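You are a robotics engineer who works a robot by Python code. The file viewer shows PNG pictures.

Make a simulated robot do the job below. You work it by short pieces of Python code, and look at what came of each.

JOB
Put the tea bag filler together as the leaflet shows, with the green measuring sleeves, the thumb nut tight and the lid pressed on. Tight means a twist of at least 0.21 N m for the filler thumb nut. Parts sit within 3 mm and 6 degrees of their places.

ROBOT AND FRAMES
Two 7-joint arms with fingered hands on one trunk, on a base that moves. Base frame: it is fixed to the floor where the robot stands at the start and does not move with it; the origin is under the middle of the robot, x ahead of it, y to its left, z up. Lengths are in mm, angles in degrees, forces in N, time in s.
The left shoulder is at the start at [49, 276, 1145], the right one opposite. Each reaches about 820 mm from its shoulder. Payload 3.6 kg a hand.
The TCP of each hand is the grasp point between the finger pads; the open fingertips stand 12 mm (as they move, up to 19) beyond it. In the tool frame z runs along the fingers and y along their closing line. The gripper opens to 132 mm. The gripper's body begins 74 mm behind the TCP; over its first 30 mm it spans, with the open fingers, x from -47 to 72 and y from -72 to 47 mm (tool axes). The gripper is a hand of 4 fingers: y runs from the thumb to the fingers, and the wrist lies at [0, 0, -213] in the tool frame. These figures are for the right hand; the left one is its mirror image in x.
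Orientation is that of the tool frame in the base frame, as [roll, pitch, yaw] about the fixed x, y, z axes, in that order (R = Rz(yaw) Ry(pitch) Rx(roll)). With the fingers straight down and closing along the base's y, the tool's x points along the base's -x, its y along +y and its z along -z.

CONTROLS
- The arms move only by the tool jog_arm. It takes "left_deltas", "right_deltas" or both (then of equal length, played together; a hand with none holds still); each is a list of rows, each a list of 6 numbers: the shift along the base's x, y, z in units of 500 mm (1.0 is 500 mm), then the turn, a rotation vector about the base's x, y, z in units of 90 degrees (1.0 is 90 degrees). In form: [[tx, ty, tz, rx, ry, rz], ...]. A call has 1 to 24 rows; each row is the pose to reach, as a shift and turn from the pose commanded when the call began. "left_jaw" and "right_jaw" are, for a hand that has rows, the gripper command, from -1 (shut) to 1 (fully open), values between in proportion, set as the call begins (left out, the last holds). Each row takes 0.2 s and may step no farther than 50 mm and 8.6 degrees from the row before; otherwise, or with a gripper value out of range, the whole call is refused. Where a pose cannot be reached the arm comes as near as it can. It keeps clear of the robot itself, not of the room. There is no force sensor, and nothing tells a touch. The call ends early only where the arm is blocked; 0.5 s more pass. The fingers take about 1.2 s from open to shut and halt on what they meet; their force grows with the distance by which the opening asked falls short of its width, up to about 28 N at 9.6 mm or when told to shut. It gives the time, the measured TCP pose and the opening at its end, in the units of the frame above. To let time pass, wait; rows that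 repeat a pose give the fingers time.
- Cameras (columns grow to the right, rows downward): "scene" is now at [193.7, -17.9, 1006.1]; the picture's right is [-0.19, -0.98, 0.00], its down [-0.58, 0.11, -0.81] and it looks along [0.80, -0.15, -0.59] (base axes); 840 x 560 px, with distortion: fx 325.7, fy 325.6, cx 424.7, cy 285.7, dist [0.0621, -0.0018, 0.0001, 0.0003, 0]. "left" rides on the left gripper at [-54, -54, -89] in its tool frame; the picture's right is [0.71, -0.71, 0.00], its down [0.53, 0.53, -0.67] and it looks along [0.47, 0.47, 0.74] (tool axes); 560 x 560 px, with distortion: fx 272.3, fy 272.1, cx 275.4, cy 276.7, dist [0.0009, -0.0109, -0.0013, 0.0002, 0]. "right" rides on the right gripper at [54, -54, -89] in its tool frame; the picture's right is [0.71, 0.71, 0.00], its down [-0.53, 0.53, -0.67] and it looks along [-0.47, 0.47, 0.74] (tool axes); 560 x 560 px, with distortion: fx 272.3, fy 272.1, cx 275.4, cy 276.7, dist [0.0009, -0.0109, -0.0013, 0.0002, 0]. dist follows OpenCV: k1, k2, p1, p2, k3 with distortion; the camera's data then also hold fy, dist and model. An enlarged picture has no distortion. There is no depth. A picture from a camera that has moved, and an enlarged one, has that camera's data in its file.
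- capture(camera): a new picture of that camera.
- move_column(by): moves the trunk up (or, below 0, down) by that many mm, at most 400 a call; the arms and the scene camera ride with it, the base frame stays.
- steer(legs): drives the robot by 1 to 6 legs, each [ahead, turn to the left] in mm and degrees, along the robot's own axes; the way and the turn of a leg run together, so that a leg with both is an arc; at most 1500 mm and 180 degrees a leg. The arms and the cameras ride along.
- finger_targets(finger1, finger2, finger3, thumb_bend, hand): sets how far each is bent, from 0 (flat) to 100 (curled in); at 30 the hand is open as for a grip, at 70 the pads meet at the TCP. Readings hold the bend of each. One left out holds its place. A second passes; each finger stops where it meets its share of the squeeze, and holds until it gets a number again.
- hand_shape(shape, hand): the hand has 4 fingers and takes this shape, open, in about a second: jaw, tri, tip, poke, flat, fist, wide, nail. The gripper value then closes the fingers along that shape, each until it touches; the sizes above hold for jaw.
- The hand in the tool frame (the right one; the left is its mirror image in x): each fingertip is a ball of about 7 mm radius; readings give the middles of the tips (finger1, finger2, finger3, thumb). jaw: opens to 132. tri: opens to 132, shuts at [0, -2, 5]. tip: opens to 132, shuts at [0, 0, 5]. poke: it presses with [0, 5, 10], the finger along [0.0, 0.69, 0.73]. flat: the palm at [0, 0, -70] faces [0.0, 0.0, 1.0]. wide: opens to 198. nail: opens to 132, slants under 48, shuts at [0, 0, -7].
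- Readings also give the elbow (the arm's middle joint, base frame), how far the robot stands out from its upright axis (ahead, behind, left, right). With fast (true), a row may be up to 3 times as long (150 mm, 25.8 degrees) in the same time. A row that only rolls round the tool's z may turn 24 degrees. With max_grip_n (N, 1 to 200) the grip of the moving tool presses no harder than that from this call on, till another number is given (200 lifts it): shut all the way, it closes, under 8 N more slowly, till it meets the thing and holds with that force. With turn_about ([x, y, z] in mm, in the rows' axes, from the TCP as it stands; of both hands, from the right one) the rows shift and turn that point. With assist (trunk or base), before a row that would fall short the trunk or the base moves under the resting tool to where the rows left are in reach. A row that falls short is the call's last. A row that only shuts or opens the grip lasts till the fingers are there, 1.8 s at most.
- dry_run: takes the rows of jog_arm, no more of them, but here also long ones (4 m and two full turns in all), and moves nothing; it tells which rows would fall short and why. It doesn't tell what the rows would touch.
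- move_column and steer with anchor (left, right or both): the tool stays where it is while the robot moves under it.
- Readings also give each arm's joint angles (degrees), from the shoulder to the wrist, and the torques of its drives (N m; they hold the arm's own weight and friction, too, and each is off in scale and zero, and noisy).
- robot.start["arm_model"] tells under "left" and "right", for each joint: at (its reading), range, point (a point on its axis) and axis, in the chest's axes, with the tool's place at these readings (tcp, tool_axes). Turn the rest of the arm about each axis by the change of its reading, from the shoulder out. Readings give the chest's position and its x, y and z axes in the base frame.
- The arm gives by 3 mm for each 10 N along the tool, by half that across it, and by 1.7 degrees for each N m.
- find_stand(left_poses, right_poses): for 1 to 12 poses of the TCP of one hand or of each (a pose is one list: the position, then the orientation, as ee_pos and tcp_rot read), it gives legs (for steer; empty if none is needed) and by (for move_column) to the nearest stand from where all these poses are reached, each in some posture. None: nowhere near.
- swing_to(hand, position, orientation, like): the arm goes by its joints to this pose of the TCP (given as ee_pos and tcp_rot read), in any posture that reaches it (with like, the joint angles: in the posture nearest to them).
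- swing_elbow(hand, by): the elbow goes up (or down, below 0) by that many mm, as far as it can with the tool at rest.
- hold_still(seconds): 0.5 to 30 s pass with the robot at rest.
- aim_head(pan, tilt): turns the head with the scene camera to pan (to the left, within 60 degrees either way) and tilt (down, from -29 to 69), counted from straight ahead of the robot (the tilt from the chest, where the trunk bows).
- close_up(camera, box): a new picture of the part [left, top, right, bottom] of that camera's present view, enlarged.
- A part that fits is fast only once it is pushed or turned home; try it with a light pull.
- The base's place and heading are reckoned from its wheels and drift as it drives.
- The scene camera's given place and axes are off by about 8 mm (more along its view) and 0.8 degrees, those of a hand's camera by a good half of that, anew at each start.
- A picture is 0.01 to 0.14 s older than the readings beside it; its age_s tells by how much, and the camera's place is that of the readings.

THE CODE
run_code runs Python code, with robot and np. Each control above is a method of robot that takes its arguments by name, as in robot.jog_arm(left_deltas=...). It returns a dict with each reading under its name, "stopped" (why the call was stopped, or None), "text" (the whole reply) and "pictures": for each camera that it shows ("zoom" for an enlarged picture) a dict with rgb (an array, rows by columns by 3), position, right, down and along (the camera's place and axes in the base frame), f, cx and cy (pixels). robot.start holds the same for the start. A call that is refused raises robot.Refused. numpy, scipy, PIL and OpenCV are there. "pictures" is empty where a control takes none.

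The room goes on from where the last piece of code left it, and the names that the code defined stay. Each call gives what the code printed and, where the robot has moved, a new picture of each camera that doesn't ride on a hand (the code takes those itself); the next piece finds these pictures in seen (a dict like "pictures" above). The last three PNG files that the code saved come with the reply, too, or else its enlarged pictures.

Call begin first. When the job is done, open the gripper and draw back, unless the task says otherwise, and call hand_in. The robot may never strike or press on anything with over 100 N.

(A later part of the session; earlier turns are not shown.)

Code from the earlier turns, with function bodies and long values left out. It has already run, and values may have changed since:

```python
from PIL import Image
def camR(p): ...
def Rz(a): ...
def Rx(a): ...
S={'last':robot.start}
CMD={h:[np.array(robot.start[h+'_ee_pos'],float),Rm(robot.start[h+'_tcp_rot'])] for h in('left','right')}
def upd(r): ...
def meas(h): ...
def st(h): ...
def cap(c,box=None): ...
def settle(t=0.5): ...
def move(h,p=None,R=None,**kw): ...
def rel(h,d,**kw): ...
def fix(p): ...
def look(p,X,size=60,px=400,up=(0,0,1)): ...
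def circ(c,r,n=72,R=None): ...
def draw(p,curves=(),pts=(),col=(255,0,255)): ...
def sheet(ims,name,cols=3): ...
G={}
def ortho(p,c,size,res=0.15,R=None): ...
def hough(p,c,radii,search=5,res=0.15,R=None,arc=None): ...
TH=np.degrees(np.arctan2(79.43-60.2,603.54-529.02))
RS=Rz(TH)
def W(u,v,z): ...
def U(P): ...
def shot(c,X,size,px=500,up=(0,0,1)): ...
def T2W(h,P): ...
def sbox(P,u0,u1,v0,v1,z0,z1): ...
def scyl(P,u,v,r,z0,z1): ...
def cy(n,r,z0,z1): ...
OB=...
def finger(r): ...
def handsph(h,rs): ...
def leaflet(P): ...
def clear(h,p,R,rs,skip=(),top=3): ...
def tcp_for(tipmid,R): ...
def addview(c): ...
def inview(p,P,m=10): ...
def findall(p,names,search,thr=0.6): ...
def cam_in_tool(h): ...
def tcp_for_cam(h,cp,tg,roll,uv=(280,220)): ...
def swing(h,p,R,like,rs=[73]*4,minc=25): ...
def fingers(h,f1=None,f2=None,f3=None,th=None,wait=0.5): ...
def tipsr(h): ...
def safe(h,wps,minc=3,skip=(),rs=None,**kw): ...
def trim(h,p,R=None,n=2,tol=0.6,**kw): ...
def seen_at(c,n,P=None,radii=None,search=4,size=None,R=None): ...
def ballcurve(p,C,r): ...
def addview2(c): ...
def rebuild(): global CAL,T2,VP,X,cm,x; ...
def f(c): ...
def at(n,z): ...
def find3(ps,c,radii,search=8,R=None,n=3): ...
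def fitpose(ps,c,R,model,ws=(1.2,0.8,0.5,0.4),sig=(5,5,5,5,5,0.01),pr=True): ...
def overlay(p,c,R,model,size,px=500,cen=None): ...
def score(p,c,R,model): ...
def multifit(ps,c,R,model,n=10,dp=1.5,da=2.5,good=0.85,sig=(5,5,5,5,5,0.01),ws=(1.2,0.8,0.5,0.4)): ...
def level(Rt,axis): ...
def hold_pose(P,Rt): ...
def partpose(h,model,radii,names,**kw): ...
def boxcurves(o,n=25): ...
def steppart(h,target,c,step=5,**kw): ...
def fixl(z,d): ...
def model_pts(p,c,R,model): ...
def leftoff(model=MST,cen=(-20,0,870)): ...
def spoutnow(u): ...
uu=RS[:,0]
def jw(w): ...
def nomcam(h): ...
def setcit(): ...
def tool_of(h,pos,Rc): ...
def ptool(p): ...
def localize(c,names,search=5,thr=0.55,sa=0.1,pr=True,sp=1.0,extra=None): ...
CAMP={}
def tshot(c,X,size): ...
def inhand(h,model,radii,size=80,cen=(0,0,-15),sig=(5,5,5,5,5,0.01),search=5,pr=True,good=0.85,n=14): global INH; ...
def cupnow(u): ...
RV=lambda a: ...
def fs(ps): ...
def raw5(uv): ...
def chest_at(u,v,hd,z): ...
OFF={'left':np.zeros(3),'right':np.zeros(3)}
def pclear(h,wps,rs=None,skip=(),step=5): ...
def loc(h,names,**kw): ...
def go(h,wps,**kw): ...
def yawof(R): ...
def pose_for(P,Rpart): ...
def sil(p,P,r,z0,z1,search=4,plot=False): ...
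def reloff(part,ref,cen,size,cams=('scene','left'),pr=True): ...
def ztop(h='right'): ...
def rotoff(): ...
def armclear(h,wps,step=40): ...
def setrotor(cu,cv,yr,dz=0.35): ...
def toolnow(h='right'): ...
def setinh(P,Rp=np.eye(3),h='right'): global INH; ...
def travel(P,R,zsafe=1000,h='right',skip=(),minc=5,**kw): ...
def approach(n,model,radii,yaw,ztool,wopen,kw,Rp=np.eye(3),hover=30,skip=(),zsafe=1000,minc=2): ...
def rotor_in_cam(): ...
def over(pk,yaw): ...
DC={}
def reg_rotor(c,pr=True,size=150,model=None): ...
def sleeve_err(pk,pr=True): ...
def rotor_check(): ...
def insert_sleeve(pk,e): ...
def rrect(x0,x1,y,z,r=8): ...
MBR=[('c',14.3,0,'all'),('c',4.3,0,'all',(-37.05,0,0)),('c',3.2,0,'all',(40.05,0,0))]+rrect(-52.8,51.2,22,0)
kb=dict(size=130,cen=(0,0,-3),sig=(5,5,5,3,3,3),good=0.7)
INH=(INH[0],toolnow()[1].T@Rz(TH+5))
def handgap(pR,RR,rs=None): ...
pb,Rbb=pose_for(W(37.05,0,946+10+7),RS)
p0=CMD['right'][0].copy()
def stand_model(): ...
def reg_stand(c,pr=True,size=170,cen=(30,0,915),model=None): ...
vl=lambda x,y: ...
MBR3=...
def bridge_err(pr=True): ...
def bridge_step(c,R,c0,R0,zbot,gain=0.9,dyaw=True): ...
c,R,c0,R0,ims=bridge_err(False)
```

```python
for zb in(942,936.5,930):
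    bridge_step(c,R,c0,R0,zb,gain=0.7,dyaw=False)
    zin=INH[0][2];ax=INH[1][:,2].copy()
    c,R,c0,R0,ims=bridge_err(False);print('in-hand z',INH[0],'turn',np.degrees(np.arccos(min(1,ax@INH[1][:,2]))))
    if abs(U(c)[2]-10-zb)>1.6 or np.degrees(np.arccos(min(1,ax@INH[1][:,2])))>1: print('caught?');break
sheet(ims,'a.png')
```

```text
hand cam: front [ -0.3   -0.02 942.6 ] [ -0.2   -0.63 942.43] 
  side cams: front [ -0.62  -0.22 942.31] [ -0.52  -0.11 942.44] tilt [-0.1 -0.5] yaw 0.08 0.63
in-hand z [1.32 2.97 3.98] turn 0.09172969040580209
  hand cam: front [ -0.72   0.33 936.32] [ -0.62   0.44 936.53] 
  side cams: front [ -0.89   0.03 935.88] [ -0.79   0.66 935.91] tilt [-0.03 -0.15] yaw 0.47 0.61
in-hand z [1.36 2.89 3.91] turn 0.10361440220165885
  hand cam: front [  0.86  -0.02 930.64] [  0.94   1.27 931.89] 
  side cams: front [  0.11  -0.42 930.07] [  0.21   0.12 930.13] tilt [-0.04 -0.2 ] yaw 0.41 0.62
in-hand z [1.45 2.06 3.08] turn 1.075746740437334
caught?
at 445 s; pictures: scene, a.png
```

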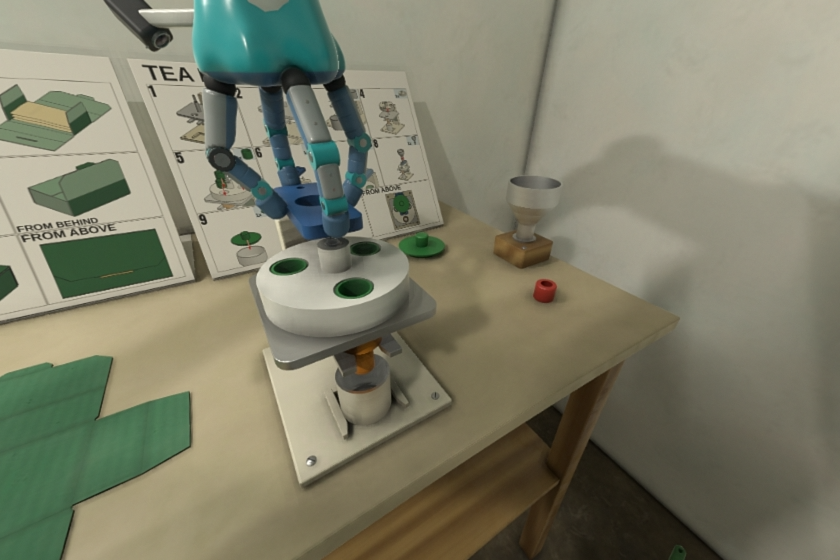

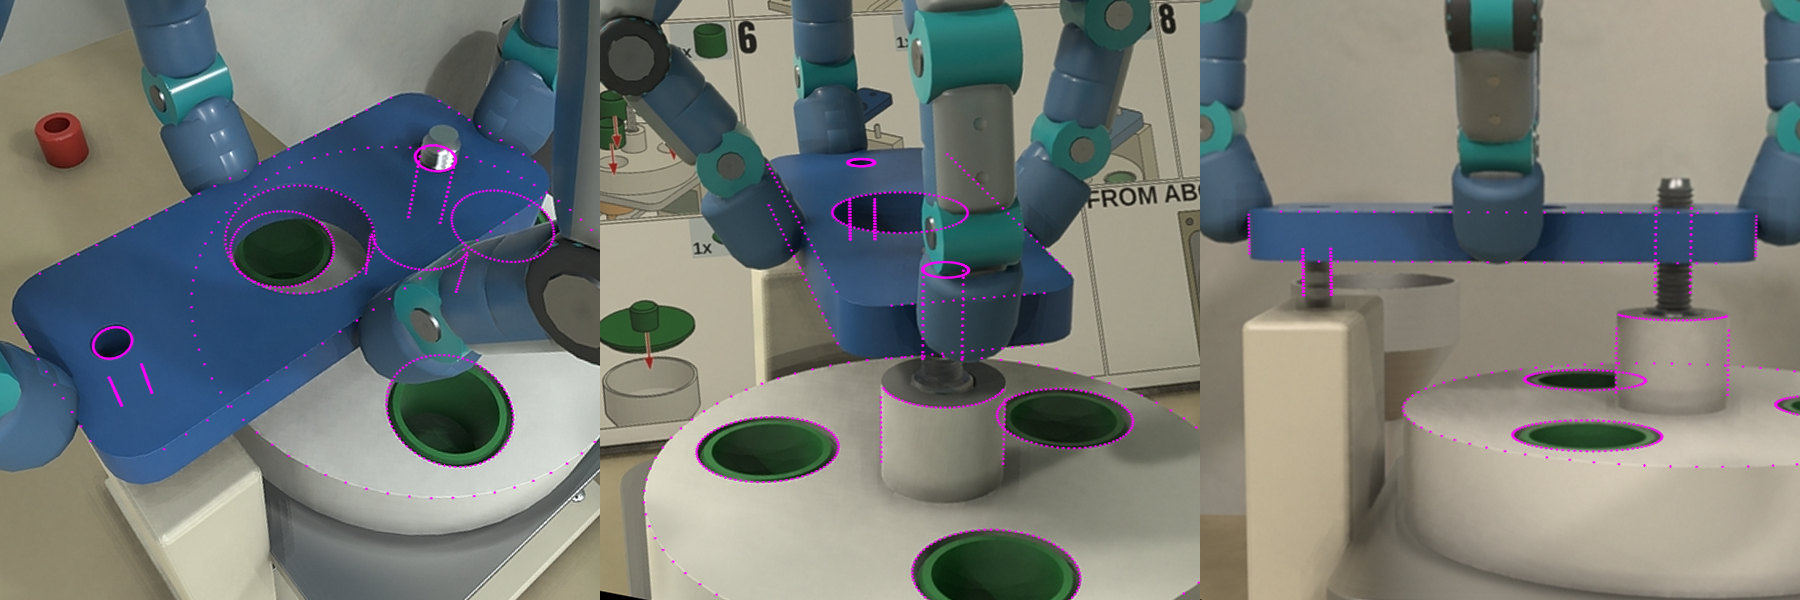

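```python
rel('right',[0,0,-7],step=2,show=False);settle()
c,R,c0,R0,ims=bridge_err(False)
rel('right',[0,0,918.6-(U(c)[2]-10)],step=2);settle()
c,R,c0,R0,ims=bridge_err(False)
sheet(ims,'a.png')
```

```text
hand cam: front [  0.42  -0.17 923.96] [  0.52  -0.26 923.6 ] 
  side cams: front [  0.14  -0.34 923.68] [  0.24  -0.11 923.72] tilt [-0.03 -0.17] yaw 0.17 0.54
t=447.0 right pos [562.7  70.3 931.7] rot [177.3  -0.3  15.6] err [-0.43 -0.68  1.08] [-0.04 -0.03  0.18] w 45.7 
   q [ 75.9  49.7 -64.  111.1 -93.1  96.6  -5.4] tau [17.9   2.77  4.68 -0.1  -0.17 -0.06  0.01] bend [40.0, 56.0, 40.0, 59.0]
  hand cam: front [  0.29   0.2  918.64] [  0.37   1.39 919.87] 
  side cams: front [ -0.21  -0.01 918.32] [ -0.11   0.82 918.41] tilt [-0.06 -0.3 ] yaw 0.62 0.54
at 448 s; pictures: scene, a.png
```

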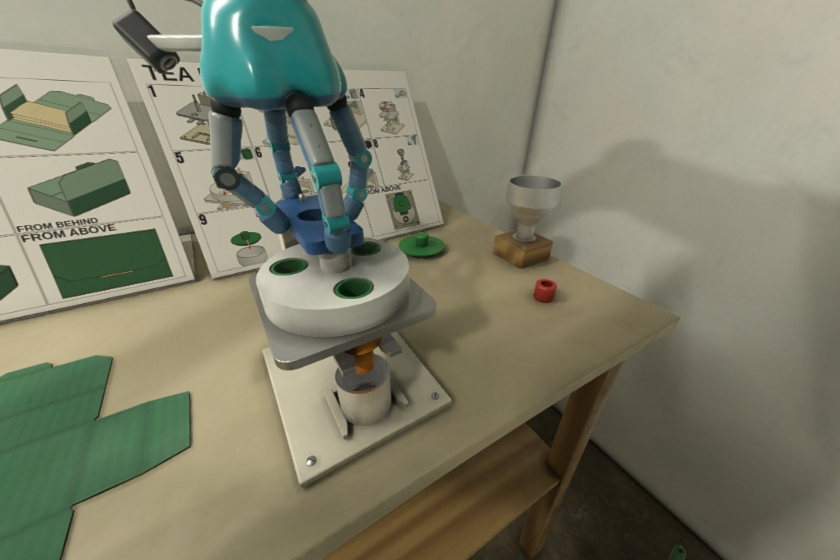

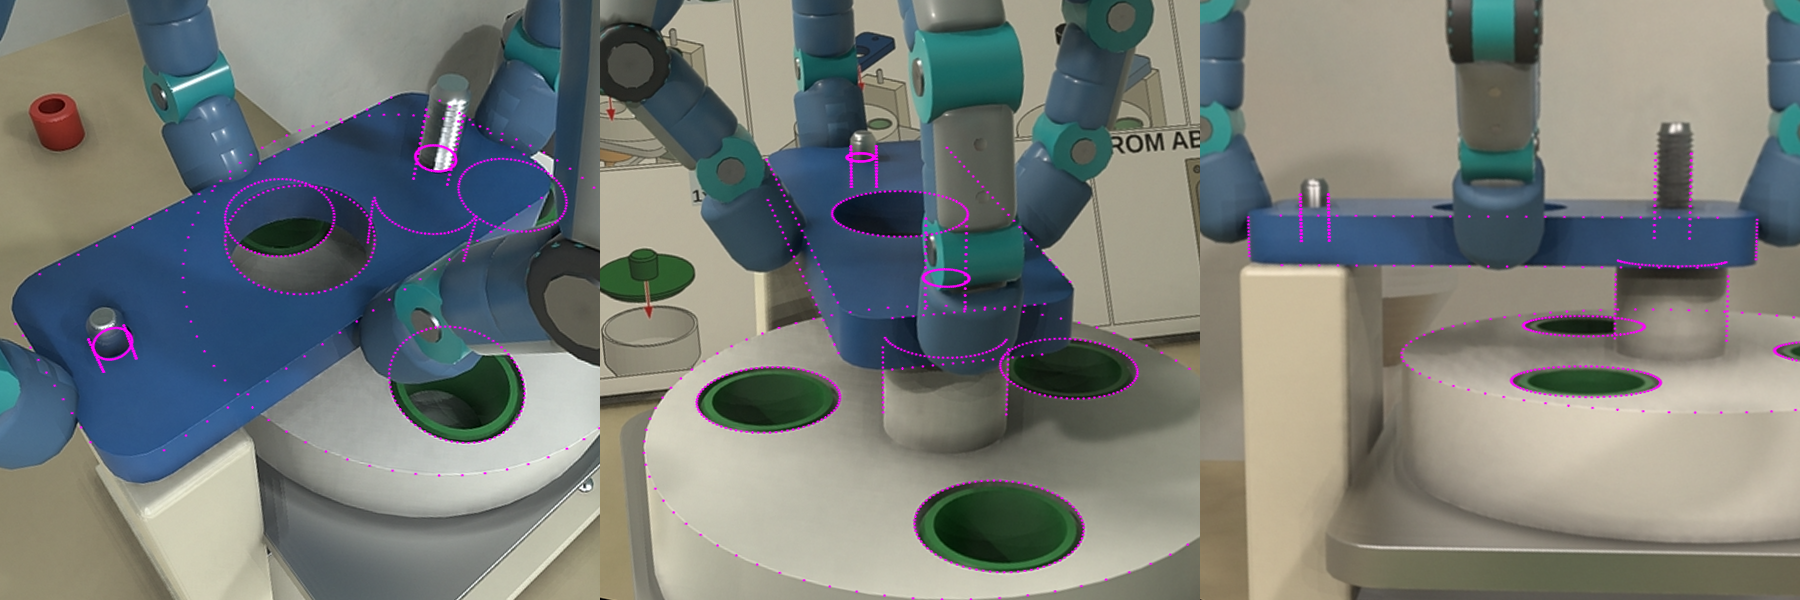

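```python
fingers('right',33,50,33,50,wait=1)
OB['bridge']=('b',-16,89,-22,22,918,928.3)
rel('right',[0,0,20],step=7,show=False);rel('right',[0,0,50],step=20,show=False);settle()
upd(robot.hand_shape(shape='jaw',hand='right'));settle()
for c_ in('scene','left'): reg_stand(c_)
zs=[tshot(c_,W(37,0,920),140) for c_ in('scene','left')]
sc,c,R=multifit(zs,W(37,0,928.2),RS,MBR3,sig=(2,2,2,.5,.5,.5),good=0.8,dp=0.3,da=0.2,n=5);print(sc,U(c),yawof(R),np.degrees((RS.T@R[:,2])[:2]))
G['bridge']=c.copy()
sheet([look(z,W(37,0,920),130,700) for z in zs],'a.png')
```

```text
tips [[68.4, -0.1, 5.3], [-0.2, 38.8, 6.6], [-67.9, -1.1, 5.4], [-0.2, -40.8, 5.1]] bend [33.0, 50.0, 33.0, 49.0]
   reg scene 0.62 [0.5  0.25 0.08]
   reg left 0.34 [-0.23  0.74  0.14]
0.6955749354005167 [ 36.67   0.14 928.4 ] 0.42955775112030814 [-0.05 -0.2 ]
at 453 s; pictures: scene, a.png
```

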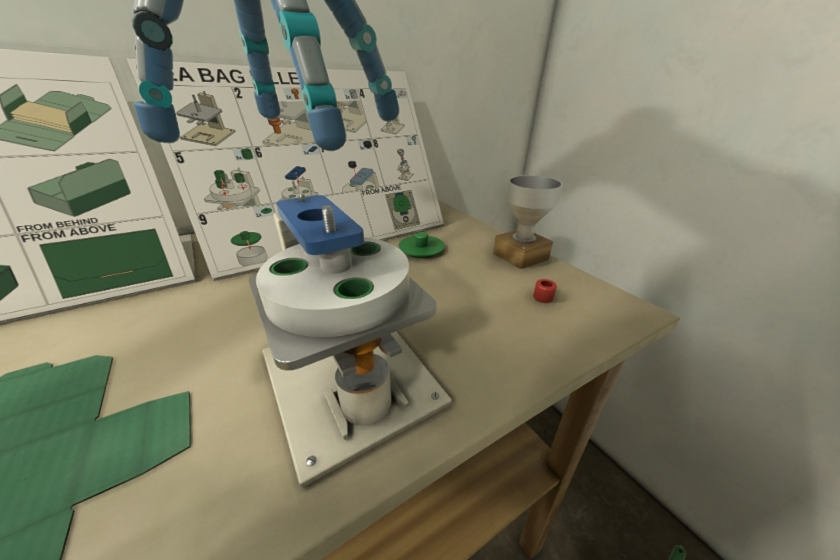

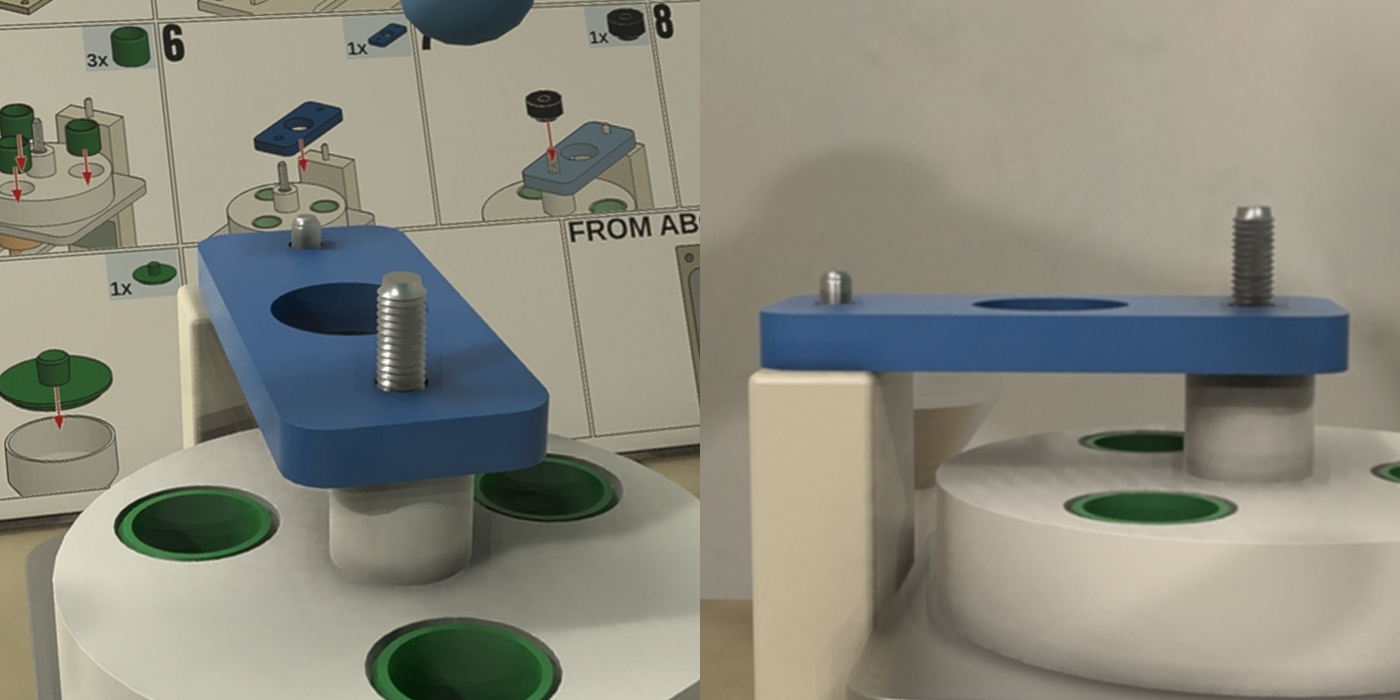

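```python
move('right',jaw=jw(46),max_grip_n=28,show=False);OFF['right']=np.zeros(3)
R=RV(TH+45)
safe('right',[(W(100,-60,1010),RV(TH+110)),(at('nut',1000)-20*uu,R),(at('nut',900),R),(at('nut',812),R)],minc=8,step=30);settle()
tt,Rt=loc('right',['lid','pin']) if False else toolnow()
z=shot('right',at('nut',772),50)['src'];Q,s=hough(z,at('nut',777.5),[4.1],4);print(U(Q),s)
im=ortho(z,Q,40,0.06,RS@np.diag([1,-1,-1.])).copy()
zs=shot('scene',at('nut',772),50)
sheet([look(z,at('nut',772),45,667),im],'a.png')
```

```text
clear [(24.7, 'nut', 'f2'), (38.4, 'table', 'th'), (39.0, 'leaflet', 'th'), (43.6, 'spindle', 'f3')]
t=462.0 right pos [780.8  33.1 812. ] rot [-180.    -0.2 -120.6] err [-1.16  0.13  1.1 ] [-0.17  0.1  -0.07] w 45.8 
   q [ 72.8  38.7 -72.6  49.7 -94.4  78.8  79.5] tau [21.87  4.32  3.21 -0.34 -0.22 -0.11  0.05] bend [56.0, 56.0, 56.0, 56.0]
[239.29 -86.51 777.5 ] 0.9600755572319031
at 462 s; pictures: scene, a.png
```

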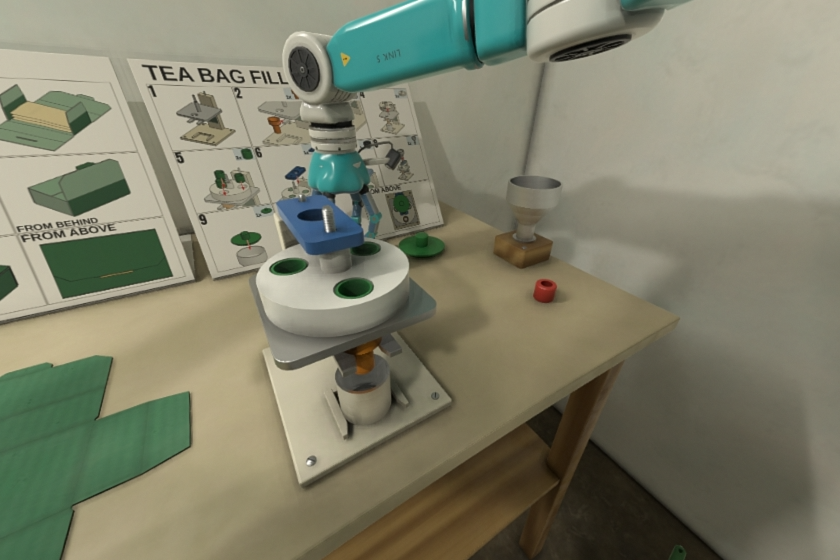

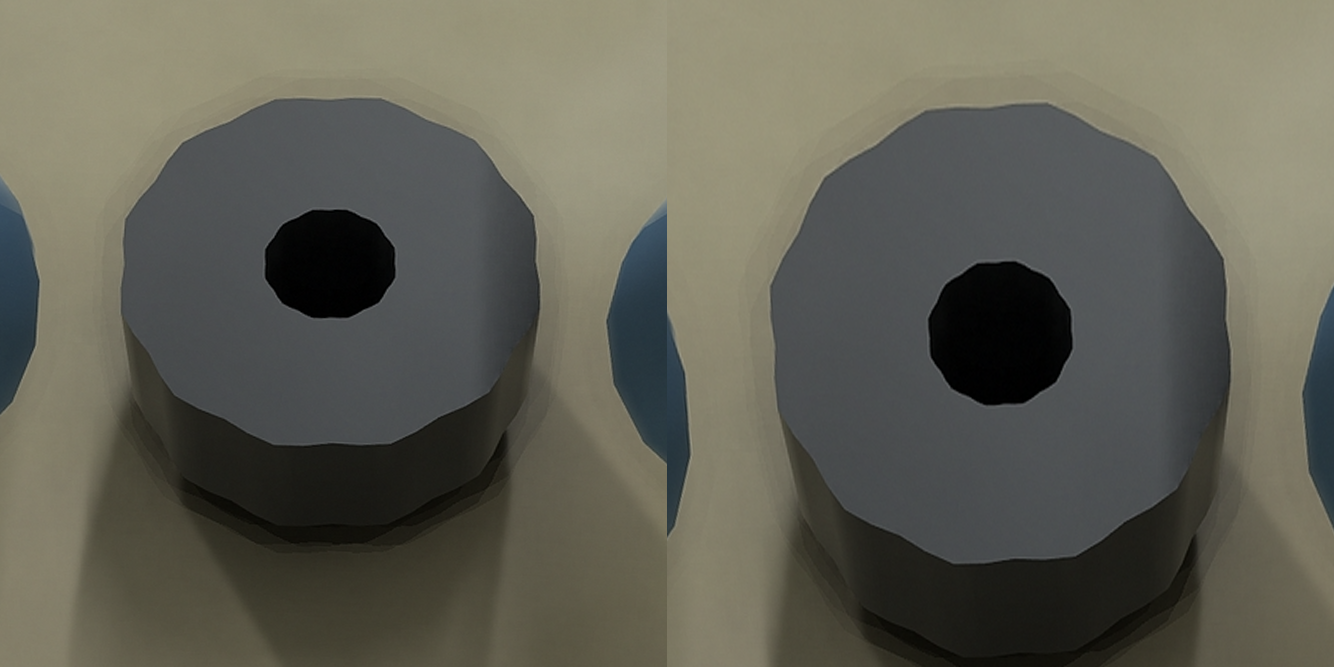

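```python
import inspect
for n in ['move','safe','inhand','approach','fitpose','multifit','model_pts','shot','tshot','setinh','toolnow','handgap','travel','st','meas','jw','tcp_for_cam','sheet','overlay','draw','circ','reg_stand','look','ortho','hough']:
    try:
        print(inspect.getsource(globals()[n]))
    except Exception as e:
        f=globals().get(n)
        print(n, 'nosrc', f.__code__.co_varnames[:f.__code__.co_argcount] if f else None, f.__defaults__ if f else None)
print(OB.keys()); print(G)
st()
```

```text
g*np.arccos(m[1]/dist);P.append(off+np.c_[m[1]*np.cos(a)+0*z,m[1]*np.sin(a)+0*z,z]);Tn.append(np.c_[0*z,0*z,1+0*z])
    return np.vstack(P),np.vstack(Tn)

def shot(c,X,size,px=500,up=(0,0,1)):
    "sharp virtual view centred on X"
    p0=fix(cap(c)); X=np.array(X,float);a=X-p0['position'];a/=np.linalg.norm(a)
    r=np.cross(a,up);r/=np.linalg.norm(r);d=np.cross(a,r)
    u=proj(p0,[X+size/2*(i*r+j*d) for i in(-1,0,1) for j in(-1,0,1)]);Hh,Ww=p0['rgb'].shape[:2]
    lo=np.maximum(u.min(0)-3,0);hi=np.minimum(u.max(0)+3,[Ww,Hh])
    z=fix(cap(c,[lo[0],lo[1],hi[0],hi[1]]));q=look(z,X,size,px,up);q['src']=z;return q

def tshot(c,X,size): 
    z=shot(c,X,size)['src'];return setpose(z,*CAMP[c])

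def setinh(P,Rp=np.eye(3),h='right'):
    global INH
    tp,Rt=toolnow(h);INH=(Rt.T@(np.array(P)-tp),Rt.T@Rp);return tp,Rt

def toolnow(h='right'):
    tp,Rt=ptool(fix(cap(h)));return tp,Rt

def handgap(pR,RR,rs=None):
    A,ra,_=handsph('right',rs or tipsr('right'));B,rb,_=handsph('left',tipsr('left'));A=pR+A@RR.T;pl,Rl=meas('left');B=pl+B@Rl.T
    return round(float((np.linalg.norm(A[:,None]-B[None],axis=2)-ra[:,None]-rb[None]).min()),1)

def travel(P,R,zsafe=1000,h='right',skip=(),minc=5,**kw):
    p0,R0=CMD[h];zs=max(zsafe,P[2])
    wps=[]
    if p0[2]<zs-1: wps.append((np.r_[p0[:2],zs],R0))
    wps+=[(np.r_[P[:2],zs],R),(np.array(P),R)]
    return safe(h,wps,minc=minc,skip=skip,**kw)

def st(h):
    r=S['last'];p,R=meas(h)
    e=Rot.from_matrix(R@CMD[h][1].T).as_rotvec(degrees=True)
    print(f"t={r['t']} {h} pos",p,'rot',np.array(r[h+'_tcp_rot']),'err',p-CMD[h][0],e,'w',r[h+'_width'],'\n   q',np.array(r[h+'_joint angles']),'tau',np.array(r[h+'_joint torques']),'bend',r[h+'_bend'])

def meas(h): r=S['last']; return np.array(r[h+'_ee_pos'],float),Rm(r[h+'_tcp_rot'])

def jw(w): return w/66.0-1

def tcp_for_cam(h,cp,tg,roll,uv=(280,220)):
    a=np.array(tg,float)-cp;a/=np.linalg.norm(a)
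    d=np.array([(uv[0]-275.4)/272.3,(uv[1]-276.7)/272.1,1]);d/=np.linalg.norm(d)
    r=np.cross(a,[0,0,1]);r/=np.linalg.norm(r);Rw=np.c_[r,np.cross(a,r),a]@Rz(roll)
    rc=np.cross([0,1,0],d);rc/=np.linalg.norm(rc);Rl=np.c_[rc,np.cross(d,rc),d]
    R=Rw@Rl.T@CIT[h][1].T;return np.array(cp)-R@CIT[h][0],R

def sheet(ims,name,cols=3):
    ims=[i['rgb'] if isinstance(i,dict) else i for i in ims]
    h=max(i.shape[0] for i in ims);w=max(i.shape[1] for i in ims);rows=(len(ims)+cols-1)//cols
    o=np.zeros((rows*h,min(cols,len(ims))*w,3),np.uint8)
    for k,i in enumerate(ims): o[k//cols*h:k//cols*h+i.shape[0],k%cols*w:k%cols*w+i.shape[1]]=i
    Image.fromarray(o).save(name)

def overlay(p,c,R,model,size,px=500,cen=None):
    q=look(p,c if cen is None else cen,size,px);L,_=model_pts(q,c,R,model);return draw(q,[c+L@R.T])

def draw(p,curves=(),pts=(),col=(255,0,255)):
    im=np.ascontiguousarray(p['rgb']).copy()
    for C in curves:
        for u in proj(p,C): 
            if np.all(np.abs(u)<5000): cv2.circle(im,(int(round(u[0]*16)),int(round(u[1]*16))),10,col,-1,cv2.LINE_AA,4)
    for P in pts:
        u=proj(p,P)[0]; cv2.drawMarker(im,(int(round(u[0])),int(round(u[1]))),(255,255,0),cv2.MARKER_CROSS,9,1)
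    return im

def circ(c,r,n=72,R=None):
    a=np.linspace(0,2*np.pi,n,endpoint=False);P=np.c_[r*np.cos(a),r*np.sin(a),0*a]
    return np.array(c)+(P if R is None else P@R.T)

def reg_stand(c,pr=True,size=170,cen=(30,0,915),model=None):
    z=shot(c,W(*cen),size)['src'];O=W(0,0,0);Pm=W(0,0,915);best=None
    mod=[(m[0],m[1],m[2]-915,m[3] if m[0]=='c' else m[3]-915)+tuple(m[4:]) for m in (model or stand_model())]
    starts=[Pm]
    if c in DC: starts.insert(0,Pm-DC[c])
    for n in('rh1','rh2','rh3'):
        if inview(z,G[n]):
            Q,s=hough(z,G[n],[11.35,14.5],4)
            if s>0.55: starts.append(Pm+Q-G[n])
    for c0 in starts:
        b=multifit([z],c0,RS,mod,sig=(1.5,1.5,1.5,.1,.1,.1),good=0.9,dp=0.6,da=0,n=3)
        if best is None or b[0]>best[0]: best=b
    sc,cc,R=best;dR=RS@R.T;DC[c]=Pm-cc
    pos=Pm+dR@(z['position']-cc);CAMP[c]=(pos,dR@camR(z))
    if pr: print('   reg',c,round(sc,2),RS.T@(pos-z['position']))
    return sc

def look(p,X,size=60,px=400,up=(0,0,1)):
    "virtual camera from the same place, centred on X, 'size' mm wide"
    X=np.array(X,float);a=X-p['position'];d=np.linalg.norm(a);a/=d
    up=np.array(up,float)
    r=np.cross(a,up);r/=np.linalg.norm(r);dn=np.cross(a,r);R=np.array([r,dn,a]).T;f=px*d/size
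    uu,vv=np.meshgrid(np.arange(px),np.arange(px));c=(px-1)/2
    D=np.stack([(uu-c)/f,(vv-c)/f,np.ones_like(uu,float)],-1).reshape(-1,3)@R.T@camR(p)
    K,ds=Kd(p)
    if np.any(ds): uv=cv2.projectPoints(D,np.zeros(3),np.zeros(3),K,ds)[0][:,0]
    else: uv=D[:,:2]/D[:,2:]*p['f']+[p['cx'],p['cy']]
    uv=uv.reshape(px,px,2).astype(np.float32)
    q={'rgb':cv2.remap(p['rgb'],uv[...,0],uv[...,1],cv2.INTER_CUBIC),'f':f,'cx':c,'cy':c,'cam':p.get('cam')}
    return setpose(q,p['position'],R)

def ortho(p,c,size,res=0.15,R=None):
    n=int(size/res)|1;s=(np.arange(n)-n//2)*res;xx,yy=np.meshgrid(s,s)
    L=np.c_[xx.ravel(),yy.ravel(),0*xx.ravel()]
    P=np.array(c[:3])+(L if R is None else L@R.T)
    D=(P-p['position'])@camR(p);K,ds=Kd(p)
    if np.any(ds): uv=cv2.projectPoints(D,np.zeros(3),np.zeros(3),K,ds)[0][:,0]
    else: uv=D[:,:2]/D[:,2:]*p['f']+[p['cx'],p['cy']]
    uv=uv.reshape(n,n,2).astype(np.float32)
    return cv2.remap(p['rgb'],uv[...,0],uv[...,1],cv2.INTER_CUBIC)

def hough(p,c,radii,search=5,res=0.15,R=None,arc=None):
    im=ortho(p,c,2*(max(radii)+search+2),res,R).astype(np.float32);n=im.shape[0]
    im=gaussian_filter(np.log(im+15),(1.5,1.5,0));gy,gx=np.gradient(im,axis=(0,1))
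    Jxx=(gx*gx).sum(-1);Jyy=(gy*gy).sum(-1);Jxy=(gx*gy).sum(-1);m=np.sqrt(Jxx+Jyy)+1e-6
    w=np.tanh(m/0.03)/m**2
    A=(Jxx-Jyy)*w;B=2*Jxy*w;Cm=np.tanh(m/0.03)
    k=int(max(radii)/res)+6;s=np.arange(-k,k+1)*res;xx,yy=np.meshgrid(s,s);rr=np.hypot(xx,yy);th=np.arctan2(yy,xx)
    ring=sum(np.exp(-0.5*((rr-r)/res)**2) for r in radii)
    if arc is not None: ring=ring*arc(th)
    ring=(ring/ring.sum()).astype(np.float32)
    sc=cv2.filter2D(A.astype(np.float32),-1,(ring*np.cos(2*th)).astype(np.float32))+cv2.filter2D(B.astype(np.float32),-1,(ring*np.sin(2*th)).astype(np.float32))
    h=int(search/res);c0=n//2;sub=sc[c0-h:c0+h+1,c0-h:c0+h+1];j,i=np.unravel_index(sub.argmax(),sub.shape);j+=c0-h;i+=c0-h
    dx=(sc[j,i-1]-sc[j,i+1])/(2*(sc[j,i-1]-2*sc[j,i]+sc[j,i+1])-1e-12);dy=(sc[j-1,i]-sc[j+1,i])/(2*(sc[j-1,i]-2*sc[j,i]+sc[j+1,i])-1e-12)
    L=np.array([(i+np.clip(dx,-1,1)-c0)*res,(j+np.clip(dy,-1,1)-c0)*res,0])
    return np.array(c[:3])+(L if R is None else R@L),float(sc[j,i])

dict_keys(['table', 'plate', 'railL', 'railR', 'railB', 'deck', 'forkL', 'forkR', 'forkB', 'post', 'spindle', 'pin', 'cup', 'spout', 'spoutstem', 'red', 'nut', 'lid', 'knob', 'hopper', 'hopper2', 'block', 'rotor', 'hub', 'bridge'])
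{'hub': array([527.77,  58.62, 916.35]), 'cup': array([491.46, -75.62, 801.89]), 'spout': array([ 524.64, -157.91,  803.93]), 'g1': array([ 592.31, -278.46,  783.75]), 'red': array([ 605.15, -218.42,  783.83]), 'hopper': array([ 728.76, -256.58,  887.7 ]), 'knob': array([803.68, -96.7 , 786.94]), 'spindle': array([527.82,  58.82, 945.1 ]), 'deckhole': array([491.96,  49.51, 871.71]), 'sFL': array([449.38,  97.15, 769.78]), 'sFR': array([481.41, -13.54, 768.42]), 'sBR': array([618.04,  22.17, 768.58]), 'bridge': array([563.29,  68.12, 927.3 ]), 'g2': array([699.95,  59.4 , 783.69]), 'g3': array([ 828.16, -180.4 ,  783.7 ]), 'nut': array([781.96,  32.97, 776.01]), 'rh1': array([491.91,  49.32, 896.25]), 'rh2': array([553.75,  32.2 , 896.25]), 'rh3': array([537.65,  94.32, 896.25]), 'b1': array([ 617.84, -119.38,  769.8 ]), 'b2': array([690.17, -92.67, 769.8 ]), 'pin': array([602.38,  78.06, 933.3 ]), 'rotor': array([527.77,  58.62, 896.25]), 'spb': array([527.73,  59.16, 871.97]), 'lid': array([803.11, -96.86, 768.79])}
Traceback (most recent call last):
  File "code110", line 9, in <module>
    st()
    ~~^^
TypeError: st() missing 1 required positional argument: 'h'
at 462 s; pictures: none, as the robot has not moved
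```

```python
st('right');st('left')
```

```text
t=462.5 right pos [781.   32.7 812.2] rot [-180.    -0.2 -120.6] err [-0.96 -0.27  1.3 ] [-0.17  0.1  -0.07] w 45.8 
   q [ 72.8  38.8 -72.6  49.8 -94.4  78.8  79.6] tau [22.43  4.38  3.33 -0.39 -0.1   0.01  0.03] bend [56.0, 56.0, 56.0, 56.0]
t=462.5 left pos [489.8 235.2 957.4] rot [151.6 -51.3 -34.3] err [ 1.29  0.01 -1.  ] [-0.21  0.03 -0.14] w 131.8 
   q [ 69.5  50.7 -69.  108.5 -67.5  36.8  71.2] tau [13.15  5.01  5.8   1.07  0.28 -0.38 -0.02] bend [30.0, 30.0, 30.0, 30.0]
at 462 s; pictures: none, as the robot has not moved
```

```python
Pn=W(239.3,-86.5,777.5)
a=shot('right',Pn,50,520);b=shot('scene',Pn,60,520)
pr=fix(cap('right'));ps=fix(cap('scene'))
sheet([a,b,pr],'a.png',3)
Image.fromarray(ps['rgb']).save('b.png')
```

```text
at 462 s; pictures: a.png, b.png
```

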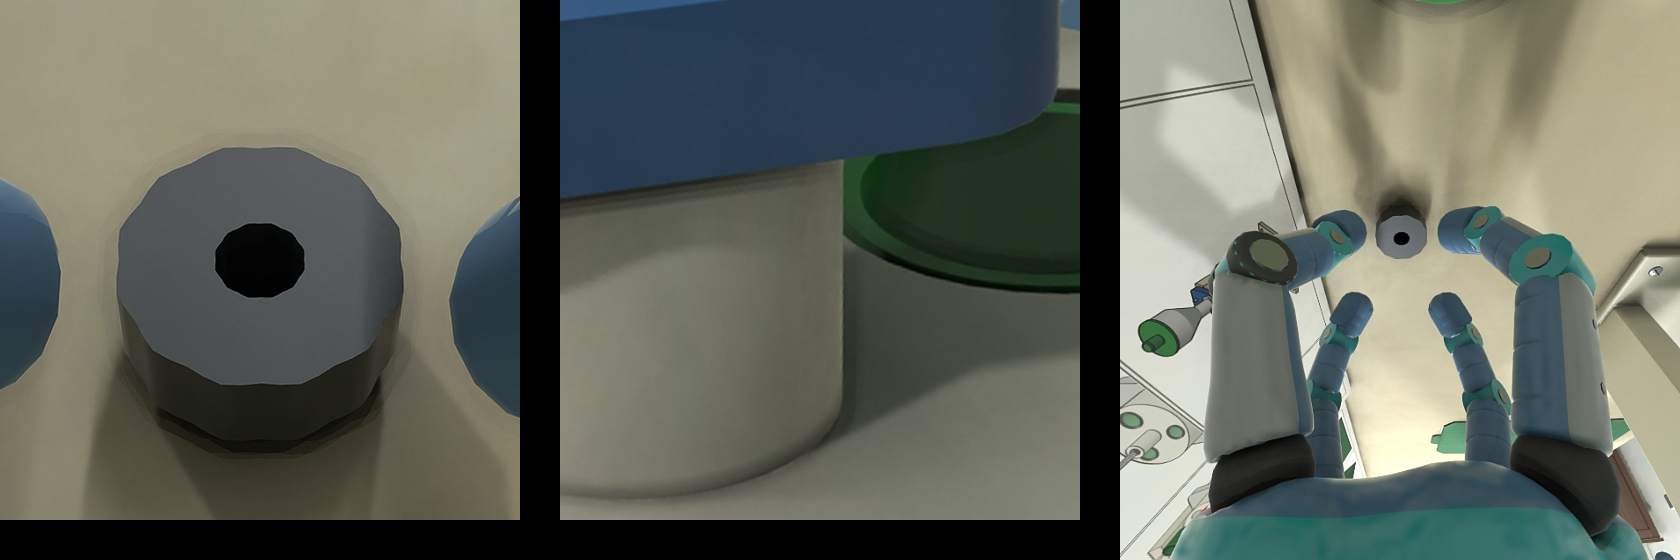

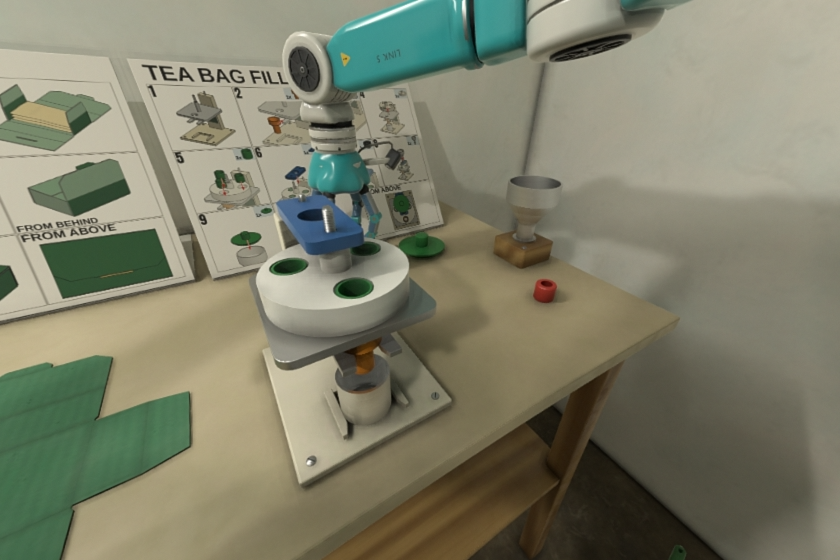

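```python
zA=a['src']
safe('right',[(CMD['right'][0],RV(TH-15))],minc=3);settle()
b=shot('right',Pn,50,520);zB=b['src']
def tri(ps,Qs):
    A=np.zeros((3,3));bb=np.zeros(3)
    for p,Q in zip(ps,Qs):
        d=Q-p['position'];d/=np.linalg.norm(d);M=np.eye(3)-np.outer(d,d);A+=M;bb+=M@p['position']
    return np.linalg.solve(A,bb)
Qs=[hough(z,Pn,[4.3],4)[0] for z in(zA,zB)]
X=tri([zA,zB],Qs);print([U(q) for q in Qs],U(X))
for z in(zA,zB):
    for r in (4,4.2,4.4,13.4,13.6,13.8,14,14.2): print(r,round(hough(z,X,[r],1)[1],2),end='; ')
    print()
sheet([a,b,ortho(zA,X,40,0.08,RS),ortho(zB,X,40,0.08,RS)],'a.png',4)
```

```text
clear [(24.9, 'nut', 'f3'), (32.0, 'leaflet', 'f3'), (38.4, 'table', 'th'), (61.2, 'lid', 'th')]
t=464.7 right pos [781.6  32.6 811.4] rot [-179.9   -0.1  179.3] err [-0.36 -0.37  0.5 ] [-0.1   0.1  -0.17] w 45.8 
   q [ 72.4  39.  -71.6  50.2 -95.2  79.  139.8] tau [22.67  4.11  3.51 -0.19 -0.05  0.05  0.06] bend [56.0, 56.0, 56.0, 56.0]
[array([239.3 , -86.52, 777.5 ]), array([239.7 , -86.13, 777.5 ])] [239.4  -86.45 777.77]
4 0.94; 4.2 0.97; 4.4 0.97; 13.4 0.68; 13.6 0.86; 13.8 0.9; 14 0.83; 14.2 0.64; 
4 0.91; 4.2 0.96; 4.4 0.97; 13.4 0.8; 13.6 0.9; 13.8 0.89; 14 0.75; 14.2 0.58;
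at 465 s; pictures: scene
```

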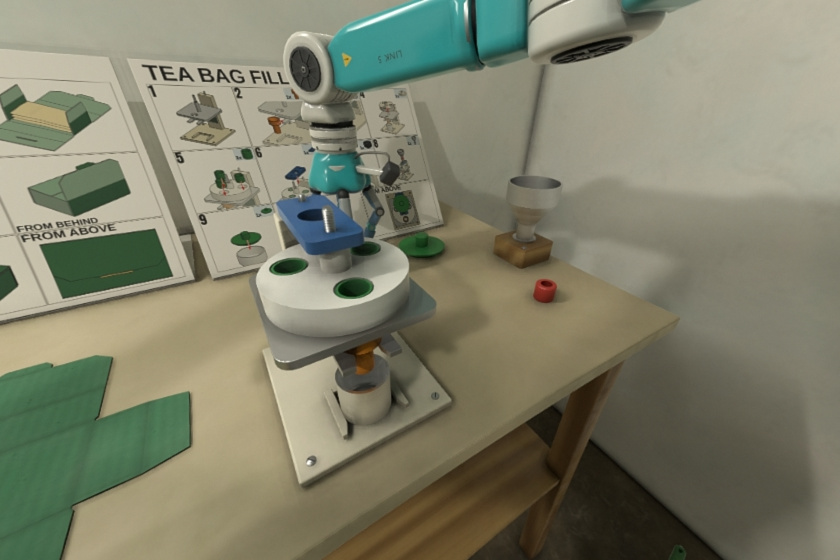

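```python
sheet([a,b,ortho(zA,X,40,0.08,RS),ortho(zB,X,40,0.08,RS)],'a.png',2)
for z in(zA,zB):
    print([(h,round(score(z,X,RS,[('c',13.8,-h,'near')]),2)) for h in np.arange(8,17,0.5)])
```

```text
[(np.float64(8.0), 0.0), (np.float64(8.5), 0.03), (np.float64(9.0), 0.03), (np.float64(9.5), 0.06), (np.float64(10.0), 0.11), (np.float64(10.5), 0.22), (np.float64(11.0), 0.44), (np.float64(11.5), 0.56), (np.float64(12.0), 0.36), (np.float64(12.5), 0.14), (np.float64(13.0), 0.19), (np.float64(13.5), 0.33), (np.float64(14.0), 0.31), (np.float64(14.5), 0.19), (np.float64(15.0), 0.25), (np.float64(15.5), 0.47), (np.float64(16.0), 0.58), (np.float64(16.5), 0.22)]
[(np.float64(8.0), 0.06), (np.float64(8.5), 0.17), (np.float64(9.0), 0.22), (np.float64(9.5), 0.36), (np.float64(10.0), 0.5), (np.float64(10.5), 0.44), (np.float64(11.0), 0.17), (np.float64(11.5), 0.08), (np.float64(12.0), 0.31), (np.float64(12.5), 0.33), (np.float64(13.0), 0.25), (np.float64(13.5), 0.31), (np.float64(14.0), 0.53), (np.float64(14.5), 0.61), (np.float64(15.0), 0.31), (np.float64(15.5), 0.17), (np.float64(16.0), 0.17), (np.float64(16.5), 0.25)]
at 465 s; pictures: a.png
```

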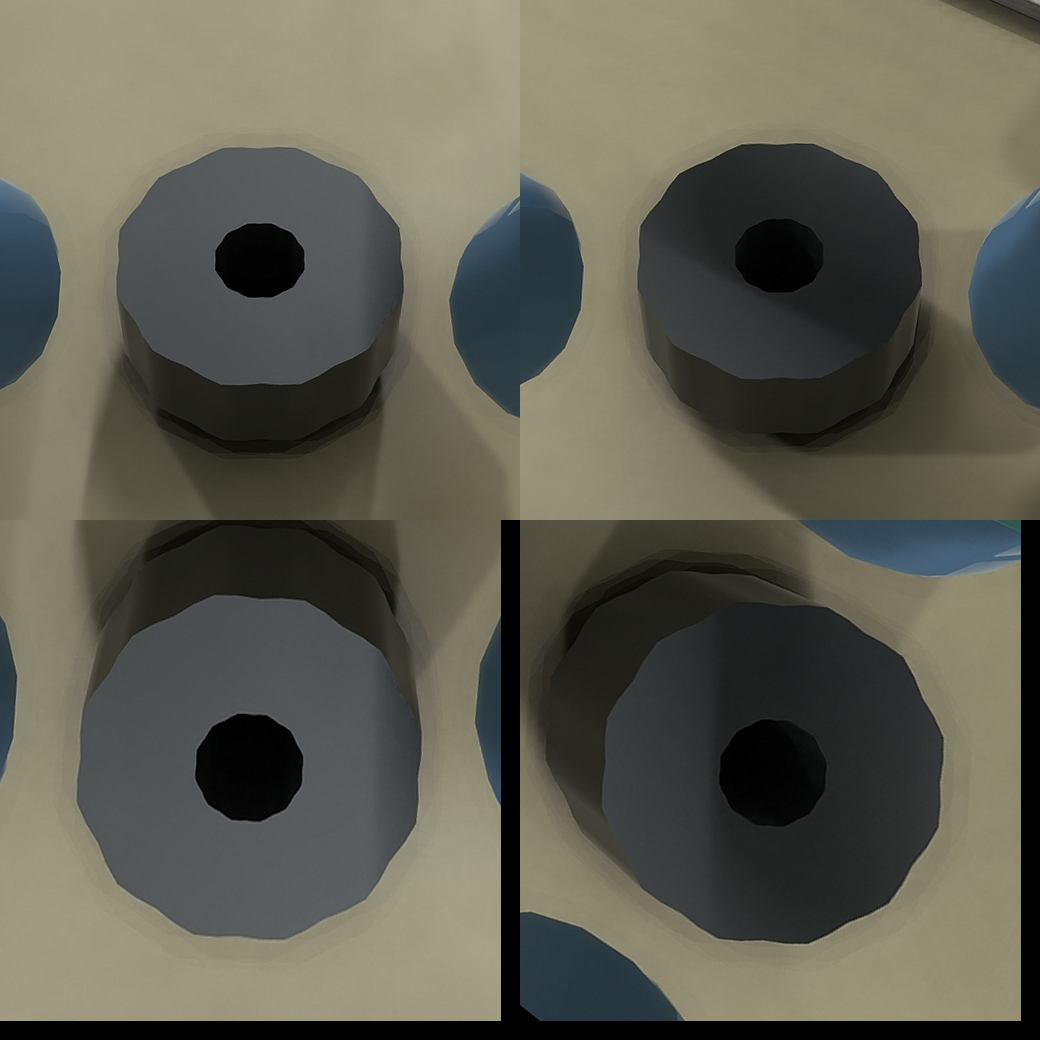

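```python
G['nut']=W(239.35,-86.45,777.4)
nutm=[('c',4.3,0,'all'),('c',13.75,0,'all')]
R=RV(TH+33)
safe('right',[(G['nut']+[0,0,22],R)],minc=3,skip=('nut',),step=10,show=False);settle()
def nutloc(pr=True):
    "nut top centre in tool frame (depth kept from INH)"
    global INH
    tp,Rt=toolnow();c=tp+Rt@INH[0];z=shot('right',c,50,520)['src'];tp,Rt=ptool(z);c=tp+Rt@INH[0];R=Rt@INH[1]
    Q,s=hough(z,c,[4.3,13.75],4,R=R)
    if pr: print('  nut U',U(Q),'in hand',Rt.T@(Q-tp),round(s,2))
    return Q,tp,Rt,z
for hv in (7,-1):
    setinh(G['nut']);Q,tp,Rt,z=nutloc()
    d=Q+[0,0,hv]-tp
    safe('right',[(CMD['right'][0]+d,R)],minc=1,skip=('nut',),step=8,show=False);settle()
setinh(G['nut']);Q,tp,Rt,z=nutloc();st('right');print(S['last']['right_fingertips'])
Image.fromarray(draw(shot('right',Q,90,600),[circ(Q,13.75),circ(Q,4.3)])).save('a.png')
```

```text
clear [(25.8, 'table', 'th'), (29.0, 'leaflet', 'f3'), (59.5, 'lid', 'th'), (77.8, 'knob', 'th')]
  nut U [239.29 -88.32 777.4 ] in hand [ 1.26 -2.29 21.24] 0.91
clear [(11.5, 'table', 'th'), (22.8, 'leaflet', 'f3'), (57.5, 'lid', 'th'), (81.5, 'knob', 'th')]
  nut U [238.58 -88.14 777.4 ] in hand [ 0.38 -0.27  7.24] 0.89
clear [(3.3, 'table', 'th'), (18.9, 'leaflet', 'f3'), (54.4, 'lid', 'th'), (75.1, 'knob', 'cam')]
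  nut U [238.74 -86.48 777.4 ] in hand [-1.39  2.5   0.71] 0.89
t=470.0 right pos [782.4  30.1 776.8] rot [ 179.8    0.  -132.5] err [ 0.52 -1.9   0.99] [0.14 0.15 0.03] w 45.8 
   q [ 70.4  36.1 -73.2  45.4 -94.9  75.3  89.2] tau [22.33  4.2   2.93 -0.2  -0.16 -0.04  0.07] bend [56.0, 56.0, 56.0, 56.0]
[[29.4, -0.6, 5.4], [-0.7, 29.2, 5.0], [-28.7, -0.2, 4.8], [0.8, -30.9, 5.5]]
at 470 s; pictures: scene, a.png
```

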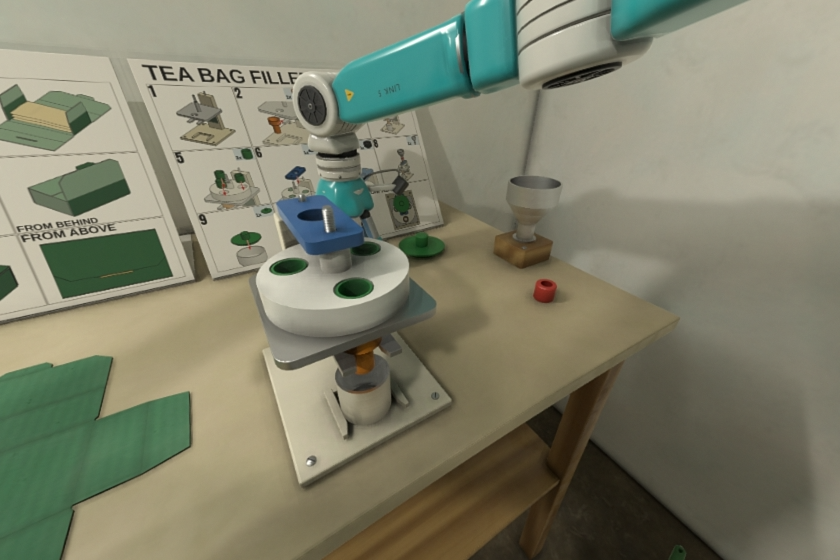

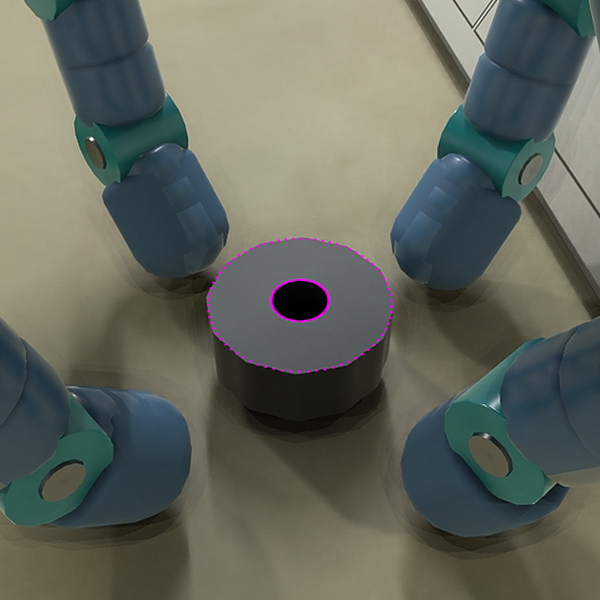

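```python
def nutmodel(ph=3):
    M=[('c',4.3,0,'all')]
    return M+[('c',13.75,0,'all')]
def nutfit(pr=True,dz=np.arange(-4,4.1,0.5),size=50):
    "nut top centre in tool frame; depth from the apparent size"
    global INH
    tp,Rt=toolnow();c=tp+Rt@INH[0];z=shot('right',c,size,520)['src'];tp,Rt=ptool(z);c=tp+Rt@INH[0];R=Rt@INH[1]
    Q,s=hough(z,c,[4.3,13.75],5,R=R);v=Q-z['position'];v/=np.linalg.norm(v)
    cc,RR=fitpose([z],Q,R,nutm,sig=(5,5,5,.05,.05,.01),pr=False)
    new=Rt.T@(cc-tp)
    if pr: print('  nut U',U(cc),'in hand',new,'moved',new-INH[0],round(s,2),round(score(z,cc,RR,nutm),2))
    INH=(new,INH[1]);return cc,tp,Rt,z
for i in range(3): cc,tp,Rt,z=nutfit()
```

```text
nut U [238.62 -87.17 778.09] in hand [-0.92  1.99  0.02] moved [ 1.   -0.21 -0.69] 0.89 0.84
  nut U [238.62 -87.17 778.08] in hand [-0.92  1.99  0.02] moved [-0. -0.  0.] 0.9 0.84
  nut U [238.63 -87.16 778.07] in hand [-0.93  2.    0.03] moved [-0.01  0.01  0.01] 0.9 0.84
at 470 s; pictures: 2521_zoom.png, 2524_zoom.png, 2527_zoom.png
```

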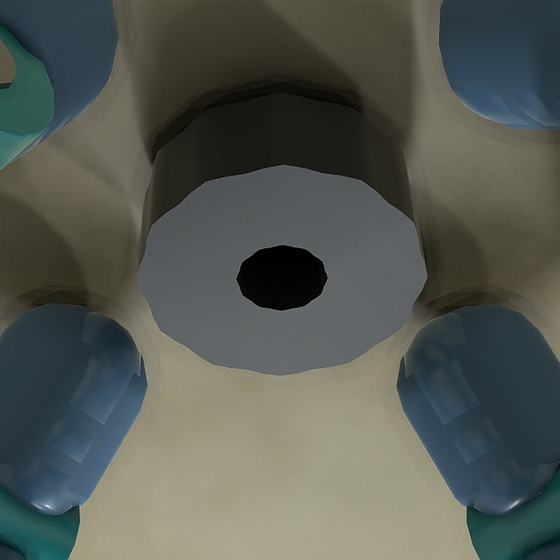

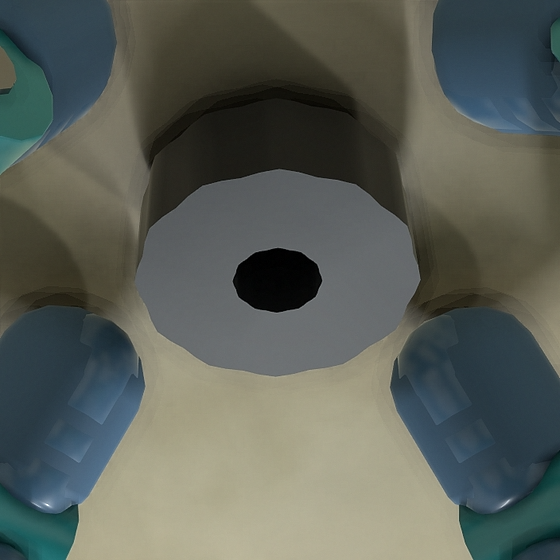

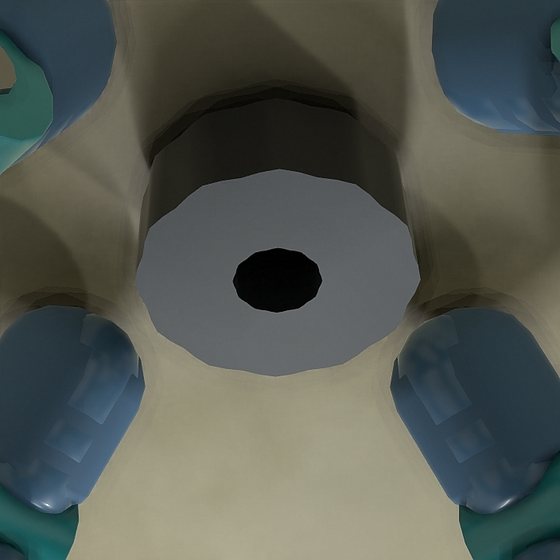

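```python
d=Rt@(INH[0]-[0,0,-0.3]);move('right',CMD['right'][0]+d,show=False);settle()
INH=(np.array([0,0,0.]),INH[1]);cc,tp,Rt,z=nutfit();cc,tp,Rt,z=nutfit()
if np.hypot(*INH[0][:2])<1.2:
    move('right',jaw=-1,max_grip_n=12,hold=6);settle(0.6)
    cc,tp,Rt,z=nutfit();print(S['last']['right_fingertips'])
Image.fromarray(draw(shot('right',cc,70,600),[circ(cc,13.75),circ(cc,4.3)])).save('a.png')
```

```text
nut U [239.64 -86.47 776.4 ] in hand [ 0.4  -0.22 -0.52] moved [ 0.4  -0.22 -0.52] 0.9 0.82
  nut U [239.65 -86.49 776.41] in hand [ 0.41 -0.24 -0.54] moved [ 0.01 -0.02 -0.01] 0.91 0.82
t=473.3 right pos [782.   33.8 776.5] rot [ 179.8    0.  -132.5] err [ 0.97 -0.23  1.01] [0.14 0.15 0.03] w 24.1 
   q [ 70.5  35.7 -73.3  45.1 -95.   75.2  89.3] tau [22.33  3.72  3.07 -0.5  -0.13  0.    0.03] bend [64.0, 63.0, 63.0, 63.0]
  nut U [240.49 -85.04 777.11] in hand [-1.16  0.61 -1.34] moved [-1.57  0.84 -0.8 ] 0.91 0.83
[[16.8, 0.1, 4.9], [-0.1, 18.6, 5.0], [-19.0, 0.0, 4.9], [-0.4, -17.4, 5.0]]
at 474 s; pictures: scene, a.png
```

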